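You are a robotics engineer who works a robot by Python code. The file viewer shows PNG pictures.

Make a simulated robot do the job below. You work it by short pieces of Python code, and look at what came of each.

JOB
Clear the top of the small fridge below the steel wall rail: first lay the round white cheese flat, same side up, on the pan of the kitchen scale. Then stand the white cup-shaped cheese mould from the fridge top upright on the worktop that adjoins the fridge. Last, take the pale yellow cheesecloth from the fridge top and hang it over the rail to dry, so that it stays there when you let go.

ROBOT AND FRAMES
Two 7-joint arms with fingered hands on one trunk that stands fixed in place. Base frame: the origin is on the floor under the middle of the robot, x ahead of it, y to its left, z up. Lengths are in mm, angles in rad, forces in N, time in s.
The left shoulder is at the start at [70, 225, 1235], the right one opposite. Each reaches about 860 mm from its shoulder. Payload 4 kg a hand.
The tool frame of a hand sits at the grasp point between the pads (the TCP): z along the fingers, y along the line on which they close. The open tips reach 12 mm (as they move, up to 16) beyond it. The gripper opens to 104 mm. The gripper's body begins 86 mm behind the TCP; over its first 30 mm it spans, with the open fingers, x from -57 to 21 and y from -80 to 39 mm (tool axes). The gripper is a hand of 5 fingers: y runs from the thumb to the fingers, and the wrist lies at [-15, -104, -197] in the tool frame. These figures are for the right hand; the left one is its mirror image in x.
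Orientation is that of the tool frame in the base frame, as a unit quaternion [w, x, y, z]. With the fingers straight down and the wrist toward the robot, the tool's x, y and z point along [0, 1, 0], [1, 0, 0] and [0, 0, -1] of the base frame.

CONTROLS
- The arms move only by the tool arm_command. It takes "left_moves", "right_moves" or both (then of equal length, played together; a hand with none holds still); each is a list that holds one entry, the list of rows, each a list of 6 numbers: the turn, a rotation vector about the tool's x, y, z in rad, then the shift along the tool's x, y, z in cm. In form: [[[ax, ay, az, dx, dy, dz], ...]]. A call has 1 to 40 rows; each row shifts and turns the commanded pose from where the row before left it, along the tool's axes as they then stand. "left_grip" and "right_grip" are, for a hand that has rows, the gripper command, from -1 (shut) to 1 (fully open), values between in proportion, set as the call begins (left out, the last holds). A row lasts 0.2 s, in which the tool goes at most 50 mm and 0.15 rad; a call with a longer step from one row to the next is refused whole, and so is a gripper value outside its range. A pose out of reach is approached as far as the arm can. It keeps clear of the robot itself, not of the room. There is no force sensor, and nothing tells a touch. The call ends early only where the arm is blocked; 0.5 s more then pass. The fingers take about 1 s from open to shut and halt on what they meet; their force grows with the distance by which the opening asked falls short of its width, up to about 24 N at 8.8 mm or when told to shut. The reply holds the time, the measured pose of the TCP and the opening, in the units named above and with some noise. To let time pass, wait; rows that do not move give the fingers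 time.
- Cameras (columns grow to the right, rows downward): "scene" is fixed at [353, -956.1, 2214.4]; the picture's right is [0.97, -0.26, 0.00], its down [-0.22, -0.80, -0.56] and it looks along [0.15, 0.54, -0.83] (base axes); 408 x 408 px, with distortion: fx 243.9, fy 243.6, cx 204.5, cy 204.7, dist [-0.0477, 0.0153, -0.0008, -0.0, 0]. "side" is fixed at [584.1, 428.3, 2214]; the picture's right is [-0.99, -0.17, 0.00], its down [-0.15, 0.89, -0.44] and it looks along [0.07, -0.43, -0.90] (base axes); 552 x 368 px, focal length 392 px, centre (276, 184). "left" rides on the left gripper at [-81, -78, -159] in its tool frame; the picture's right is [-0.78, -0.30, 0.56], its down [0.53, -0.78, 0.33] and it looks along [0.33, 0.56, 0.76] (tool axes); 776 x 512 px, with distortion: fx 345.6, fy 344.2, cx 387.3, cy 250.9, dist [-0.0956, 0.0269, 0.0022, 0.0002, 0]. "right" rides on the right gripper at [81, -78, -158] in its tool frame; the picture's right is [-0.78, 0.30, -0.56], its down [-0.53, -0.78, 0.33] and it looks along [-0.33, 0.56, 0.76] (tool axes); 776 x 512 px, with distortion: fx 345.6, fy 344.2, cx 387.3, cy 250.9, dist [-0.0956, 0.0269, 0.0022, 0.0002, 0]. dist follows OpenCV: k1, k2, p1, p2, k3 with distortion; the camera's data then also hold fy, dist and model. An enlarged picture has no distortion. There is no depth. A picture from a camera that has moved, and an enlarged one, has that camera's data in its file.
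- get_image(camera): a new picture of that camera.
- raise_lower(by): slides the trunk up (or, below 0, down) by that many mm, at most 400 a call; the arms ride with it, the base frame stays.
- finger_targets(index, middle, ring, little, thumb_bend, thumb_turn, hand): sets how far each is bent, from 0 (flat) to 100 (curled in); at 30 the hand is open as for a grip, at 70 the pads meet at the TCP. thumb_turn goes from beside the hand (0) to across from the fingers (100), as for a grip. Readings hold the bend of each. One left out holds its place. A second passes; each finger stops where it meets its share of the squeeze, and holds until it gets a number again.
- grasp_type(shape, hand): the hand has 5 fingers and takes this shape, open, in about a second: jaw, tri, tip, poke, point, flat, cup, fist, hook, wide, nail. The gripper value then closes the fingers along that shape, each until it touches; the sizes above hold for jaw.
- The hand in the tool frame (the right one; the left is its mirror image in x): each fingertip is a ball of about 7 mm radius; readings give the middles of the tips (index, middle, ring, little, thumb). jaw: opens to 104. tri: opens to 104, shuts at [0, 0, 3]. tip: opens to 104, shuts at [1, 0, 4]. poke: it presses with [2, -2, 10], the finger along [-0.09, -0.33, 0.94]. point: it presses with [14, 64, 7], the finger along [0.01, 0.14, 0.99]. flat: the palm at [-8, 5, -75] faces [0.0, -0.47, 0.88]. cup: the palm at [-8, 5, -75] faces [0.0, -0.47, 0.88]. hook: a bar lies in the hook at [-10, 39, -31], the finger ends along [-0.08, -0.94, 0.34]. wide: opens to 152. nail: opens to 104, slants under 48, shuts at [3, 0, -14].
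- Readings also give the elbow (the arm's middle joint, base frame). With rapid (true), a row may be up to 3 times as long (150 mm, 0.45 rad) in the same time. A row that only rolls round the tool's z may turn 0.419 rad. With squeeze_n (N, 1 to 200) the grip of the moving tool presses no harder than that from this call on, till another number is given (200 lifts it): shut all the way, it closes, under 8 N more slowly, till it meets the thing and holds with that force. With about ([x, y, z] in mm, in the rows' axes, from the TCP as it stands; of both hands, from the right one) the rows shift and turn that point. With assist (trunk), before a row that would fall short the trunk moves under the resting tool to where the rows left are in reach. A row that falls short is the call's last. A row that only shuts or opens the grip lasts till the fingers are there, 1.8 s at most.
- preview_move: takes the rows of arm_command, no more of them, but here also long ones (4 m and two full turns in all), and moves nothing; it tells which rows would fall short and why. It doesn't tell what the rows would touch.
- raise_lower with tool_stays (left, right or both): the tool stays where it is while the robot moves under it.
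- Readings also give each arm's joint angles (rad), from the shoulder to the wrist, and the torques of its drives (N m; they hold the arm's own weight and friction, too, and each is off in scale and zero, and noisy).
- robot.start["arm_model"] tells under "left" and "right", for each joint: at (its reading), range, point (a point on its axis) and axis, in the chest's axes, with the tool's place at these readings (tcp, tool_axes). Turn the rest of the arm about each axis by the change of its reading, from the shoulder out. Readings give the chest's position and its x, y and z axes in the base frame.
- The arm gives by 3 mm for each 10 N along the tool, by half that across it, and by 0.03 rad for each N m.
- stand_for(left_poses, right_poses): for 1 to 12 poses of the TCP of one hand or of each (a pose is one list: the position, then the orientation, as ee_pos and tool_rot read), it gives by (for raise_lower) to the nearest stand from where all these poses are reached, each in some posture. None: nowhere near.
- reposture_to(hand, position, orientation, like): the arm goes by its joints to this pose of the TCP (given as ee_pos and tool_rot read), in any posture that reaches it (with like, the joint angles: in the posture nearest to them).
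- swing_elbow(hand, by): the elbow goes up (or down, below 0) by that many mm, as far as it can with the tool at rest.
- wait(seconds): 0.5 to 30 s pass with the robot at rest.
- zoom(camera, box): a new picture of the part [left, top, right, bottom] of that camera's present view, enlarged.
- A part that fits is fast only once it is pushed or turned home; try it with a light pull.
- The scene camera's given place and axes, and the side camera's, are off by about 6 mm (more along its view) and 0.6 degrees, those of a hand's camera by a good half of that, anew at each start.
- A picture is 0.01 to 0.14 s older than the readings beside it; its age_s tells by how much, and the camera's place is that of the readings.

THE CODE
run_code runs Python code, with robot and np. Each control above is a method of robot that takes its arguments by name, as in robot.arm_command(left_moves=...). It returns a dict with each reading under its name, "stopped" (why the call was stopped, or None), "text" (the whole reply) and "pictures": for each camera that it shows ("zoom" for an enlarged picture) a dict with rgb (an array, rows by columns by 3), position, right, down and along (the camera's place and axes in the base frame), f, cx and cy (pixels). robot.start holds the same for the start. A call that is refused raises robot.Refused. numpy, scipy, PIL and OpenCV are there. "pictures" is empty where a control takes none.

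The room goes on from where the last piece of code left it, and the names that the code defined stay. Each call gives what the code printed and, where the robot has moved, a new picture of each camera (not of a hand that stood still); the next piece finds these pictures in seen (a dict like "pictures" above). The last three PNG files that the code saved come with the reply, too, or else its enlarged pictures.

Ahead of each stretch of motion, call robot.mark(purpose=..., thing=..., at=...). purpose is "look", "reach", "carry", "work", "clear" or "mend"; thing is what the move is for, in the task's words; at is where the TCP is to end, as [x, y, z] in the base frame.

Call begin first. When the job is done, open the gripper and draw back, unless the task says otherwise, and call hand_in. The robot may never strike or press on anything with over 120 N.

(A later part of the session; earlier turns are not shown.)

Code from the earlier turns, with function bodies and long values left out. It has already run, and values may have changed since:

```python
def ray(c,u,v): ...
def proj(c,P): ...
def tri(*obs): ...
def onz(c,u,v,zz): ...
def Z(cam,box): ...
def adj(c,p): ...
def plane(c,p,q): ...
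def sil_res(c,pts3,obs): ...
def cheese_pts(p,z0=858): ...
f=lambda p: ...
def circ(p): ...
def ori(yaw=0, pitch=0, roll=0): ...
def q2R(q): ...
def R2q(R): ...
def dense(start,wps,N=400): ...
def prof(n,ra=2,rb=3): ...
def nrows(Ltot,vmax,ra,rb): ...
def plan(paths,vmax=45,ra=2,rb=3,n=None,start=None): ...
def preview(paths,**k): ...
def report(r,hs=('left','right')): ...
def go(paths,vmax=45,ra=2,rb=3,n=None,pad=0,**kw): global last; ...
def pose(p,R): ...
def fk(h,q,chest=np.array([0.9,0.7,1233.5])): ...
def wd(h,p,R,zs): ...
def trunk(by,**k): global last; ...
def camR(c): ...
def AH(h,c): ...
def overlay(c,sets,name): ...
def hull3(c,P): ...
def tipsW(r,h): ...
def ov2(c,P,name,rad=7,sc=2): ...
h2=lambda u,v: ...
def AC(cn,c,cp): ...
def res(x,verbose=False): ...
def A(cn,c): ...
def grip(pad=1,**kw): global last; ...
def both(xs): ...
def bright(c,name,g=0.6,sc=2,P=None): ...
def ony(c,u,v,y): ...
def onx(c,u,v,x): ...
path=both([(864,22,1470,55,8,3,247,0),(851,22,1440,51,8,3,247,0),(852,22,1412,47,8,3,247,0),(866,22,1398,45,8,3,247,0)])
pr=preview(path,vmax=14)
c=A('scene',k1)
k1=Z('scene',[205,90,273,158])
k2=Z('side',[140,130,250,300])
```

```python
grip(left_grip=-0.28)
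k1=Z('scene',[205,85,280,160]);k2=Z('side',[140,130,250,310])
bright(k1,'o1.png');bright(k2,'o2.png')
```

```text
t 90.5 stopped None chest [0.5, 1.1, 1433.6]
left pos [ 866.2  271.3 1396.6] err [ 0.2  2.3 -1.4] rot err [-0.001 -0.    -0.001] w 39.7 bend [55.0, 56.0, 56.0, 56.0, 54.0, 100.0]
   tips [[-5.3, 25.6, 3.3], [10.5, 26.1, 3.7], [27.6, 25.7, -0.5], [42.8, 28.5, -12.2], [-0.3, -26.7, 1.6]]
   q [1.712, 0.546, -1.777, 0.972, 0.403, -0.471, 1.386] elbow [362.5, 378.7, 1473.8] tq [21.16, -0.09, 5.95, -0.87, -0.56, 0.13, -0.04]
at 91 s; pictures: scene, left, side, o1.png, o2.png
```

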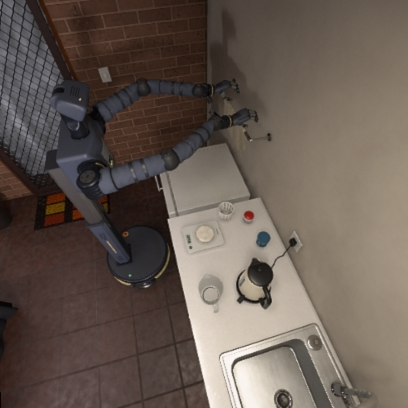

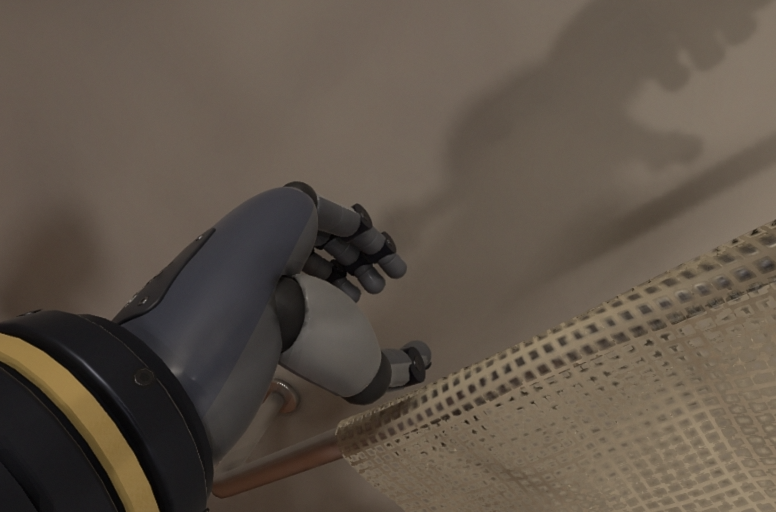

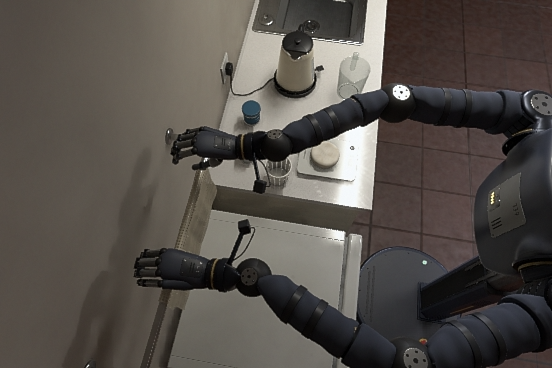

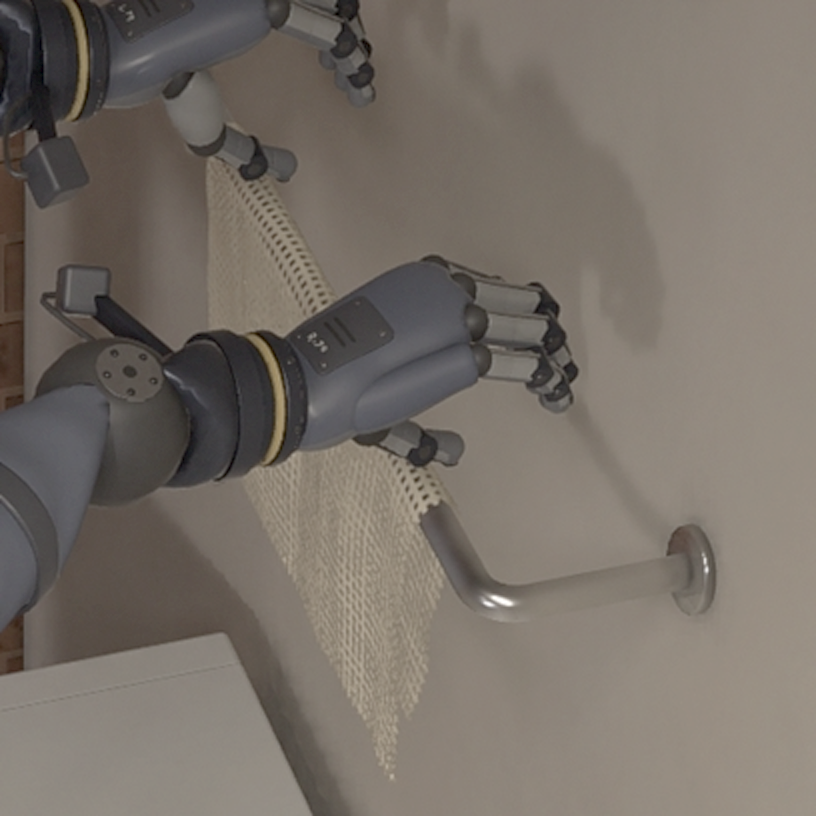

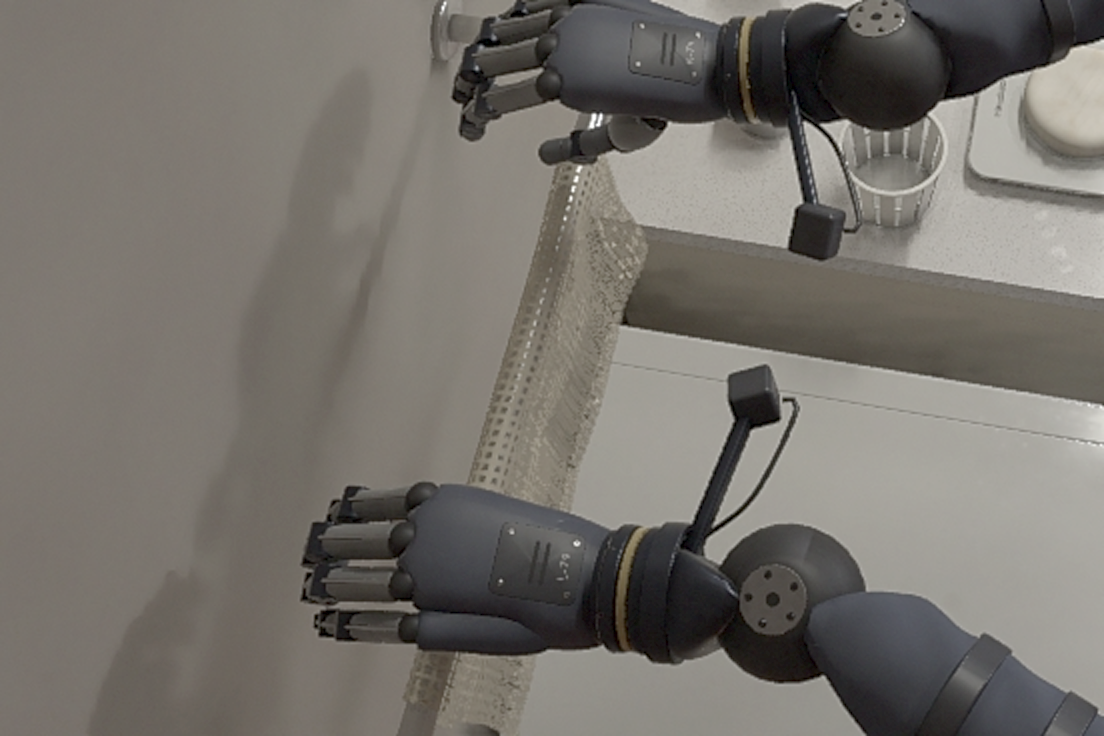

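```python
robot.mark(purpose='clear',thing='pale yellow cheesecloth',at=[640,-60,1480])
p1={'right':[([858,20,1425],ori(8,45)),([790,0,1462],ori(7,44))],'left':[([858,271,1425],ori(3,45)),([790,280,1462],ori(3,44))]}
go(p1,vmax=30,ra=1,rb=0)
p2={'right':[([640,-60,1480],ori(4,38))],'left':[([640,310,1480],ori(2,38))]}
go(p2,vmax=42,ra=0,rb=2,left_grip=1,right_grip=0.4)
k1=Z('scene',[195,80,285,170]);k2=Z('side',[130,130,390,330]);k3=Z('scene',[175,190,275,260])
```

```text
t 94.2 stopped None chest [0.0, 0.2, 1433.6]
right pos [ 790.7   -0.7 1461.9] err [ 0.7 -0.7 -0.1] rot err [-0.002  0.002  0.001] w 37.9 bend [56.0, 56.0, 56.0, 56.0, 55.0, 100.0]
   tips [[6.5, 26.2, 4.0], [-11.2, 25.4, 3.6], [-26.9, 26.4, -0.1], [-41.5, 27.8, -11.4], [-0.1, -26.7, 2.9]]
   q [1.778, 0.234, -1.602, 1.187, 0.469, -0.871, 1.311] elbow [390.5, -284.8, 1501.0] tq [20.81, 0.26, 7.09, -1.33, -0.93, 0.29, 0.05]
left pos [ 788.9  281.1 1461.4] err [-1.1  1.1 -0.6] rot err [ 0.007 -0.005  0.004] w 39.7 bend [55.0, 56.0, 56.0, 56.0, 54.0, 100.0]
   tips [[-5.3, 25.6, 3.3], [10.5, 26.1, 3.7], [27.6, 25.7, -0.5], [42.8, 28.5, -12.2], [-0.3, -26.7, 1.6]]
   q [1.923, 0.764, -1.834, 1.381, 0.545, -0.668, 1.312] elbow [307.8, 439.8, 1517.1] tq [18.22, -1.77, 6.8, -1.48, -0.73, 0.26, -0.08]
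t 96.3 stopped None chest [-0.3, -0.9, 1434.0]
right pos [ 640.1  -60.  1479.4] err [ 0.1  0.  -0.6] rot err [-0.004 -0.    -0.005] w 105.9 bend [30.0, 30.0, 29.0, 28.0, 30.0, 97.0]
   tips [[6.4, 60.5, 1.5], [-11.1, 60.0, 3.5], [-28.3, 61.4, 0.4], [-43.7, 59.0, -20.4], [0.2, -60.5, 1.2]]
   q [1.911, 0.557, -1.553, 1.857, 0.641, -1.293, 1.379] elbow [343.1, -383.5, 1534.5] tq [17.09, -0.77, 7.53, -2.02, -1.19, 0.21, 0.04]
left pos [ 638.4  311.8 1478.8] err [-1.6  1.8 -1.2] rot err [ 0.004 -0.001  0.001] w 95.6 bend [31.0, 30.0, 30.0, 30.0, 34.0, 97.0]
   tips [[-5.8, 58.5, 3.5], [11.0, 59.0, 4.3], [28.3, 58.9, -0.8], [43.3, 57.3, -19.4], [0.1, -59.9, 1.0]]
   q [2.147, 1.145, -1.84, 1.922, 0.784, -0.904, 1.131] elbow [201.7, 517.7, 1516.5] tq [12.75, -3.97, 7.03, -1.2, -0.82, 0.39, -0.07]
at 98 s; pictures: scene, right, left, side, 177_zoom.png, 178_zoom.png, 179_zoom.png
```

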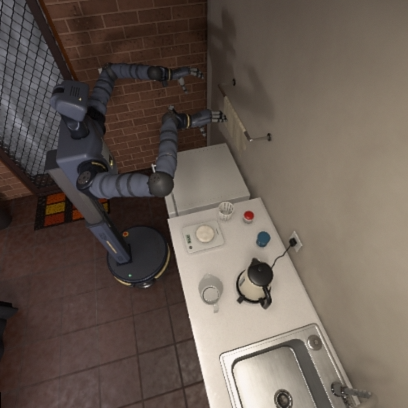

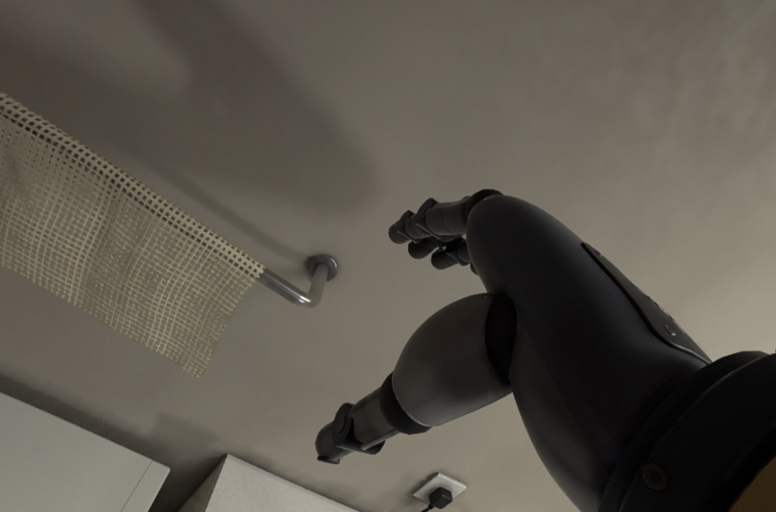

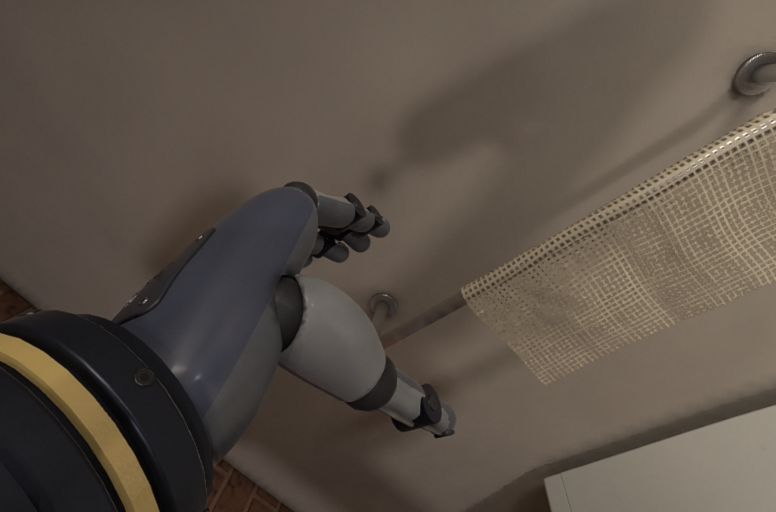

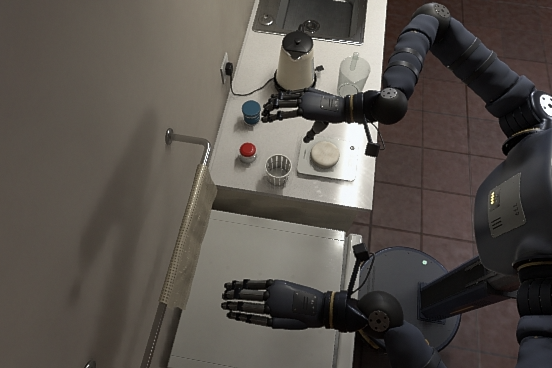

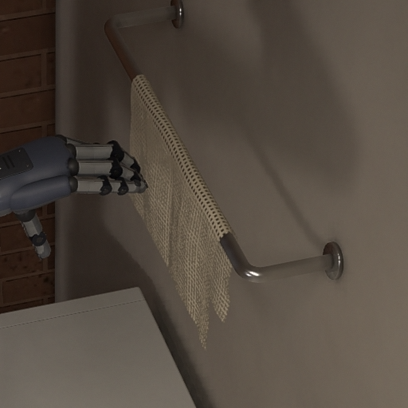

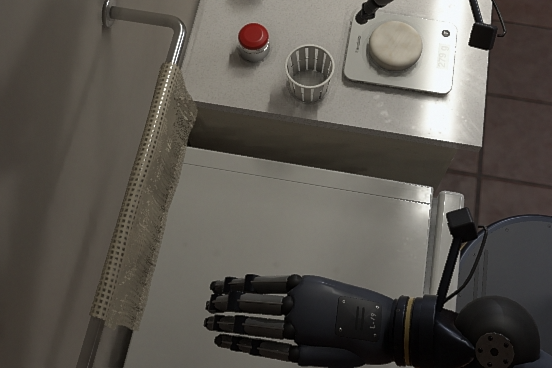

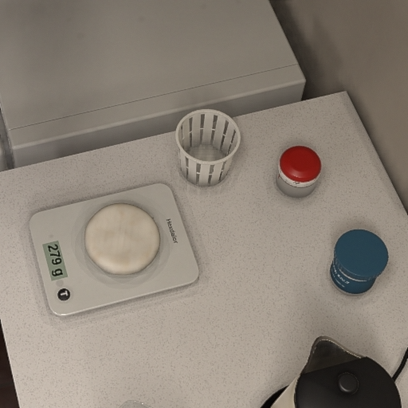

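```python
a=Z('right',[100,230,340,400])
r=robot.wait(seconds=5)
b=Z('right',[100,230,340,400]);k1=Z('scene',[195,80,285,170])
```

```text
at 106 s; pictures: scene, side, 181_zoom.png, 183_zoom.png, 184_zoom.png
```

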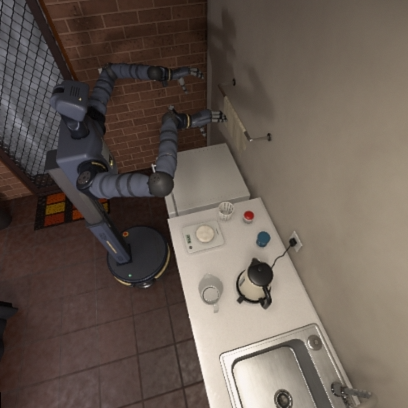

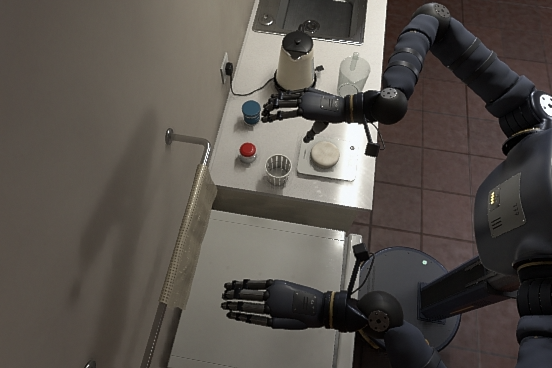

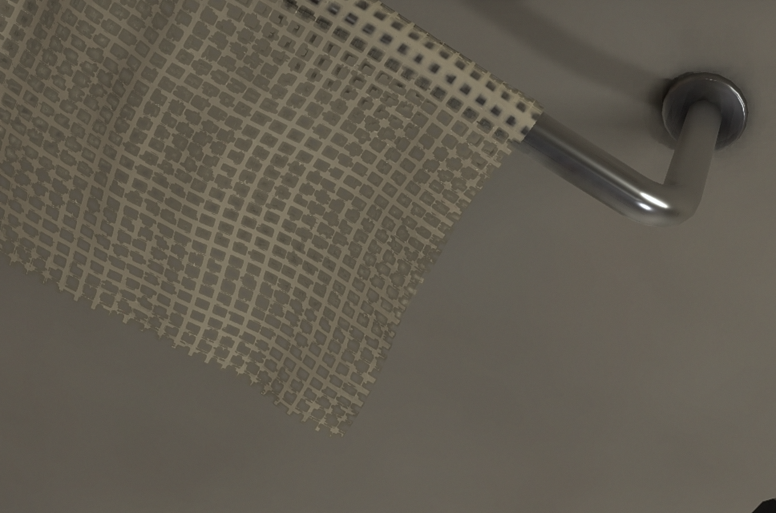

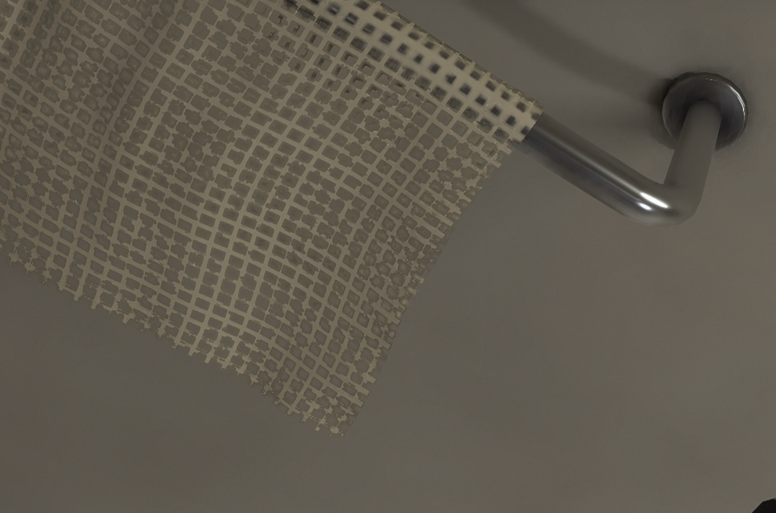

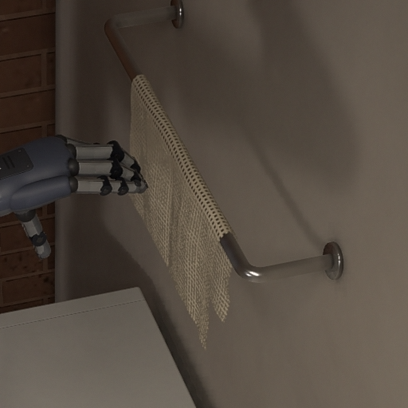

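Request:
hand_in()

```text
Handed in.
```

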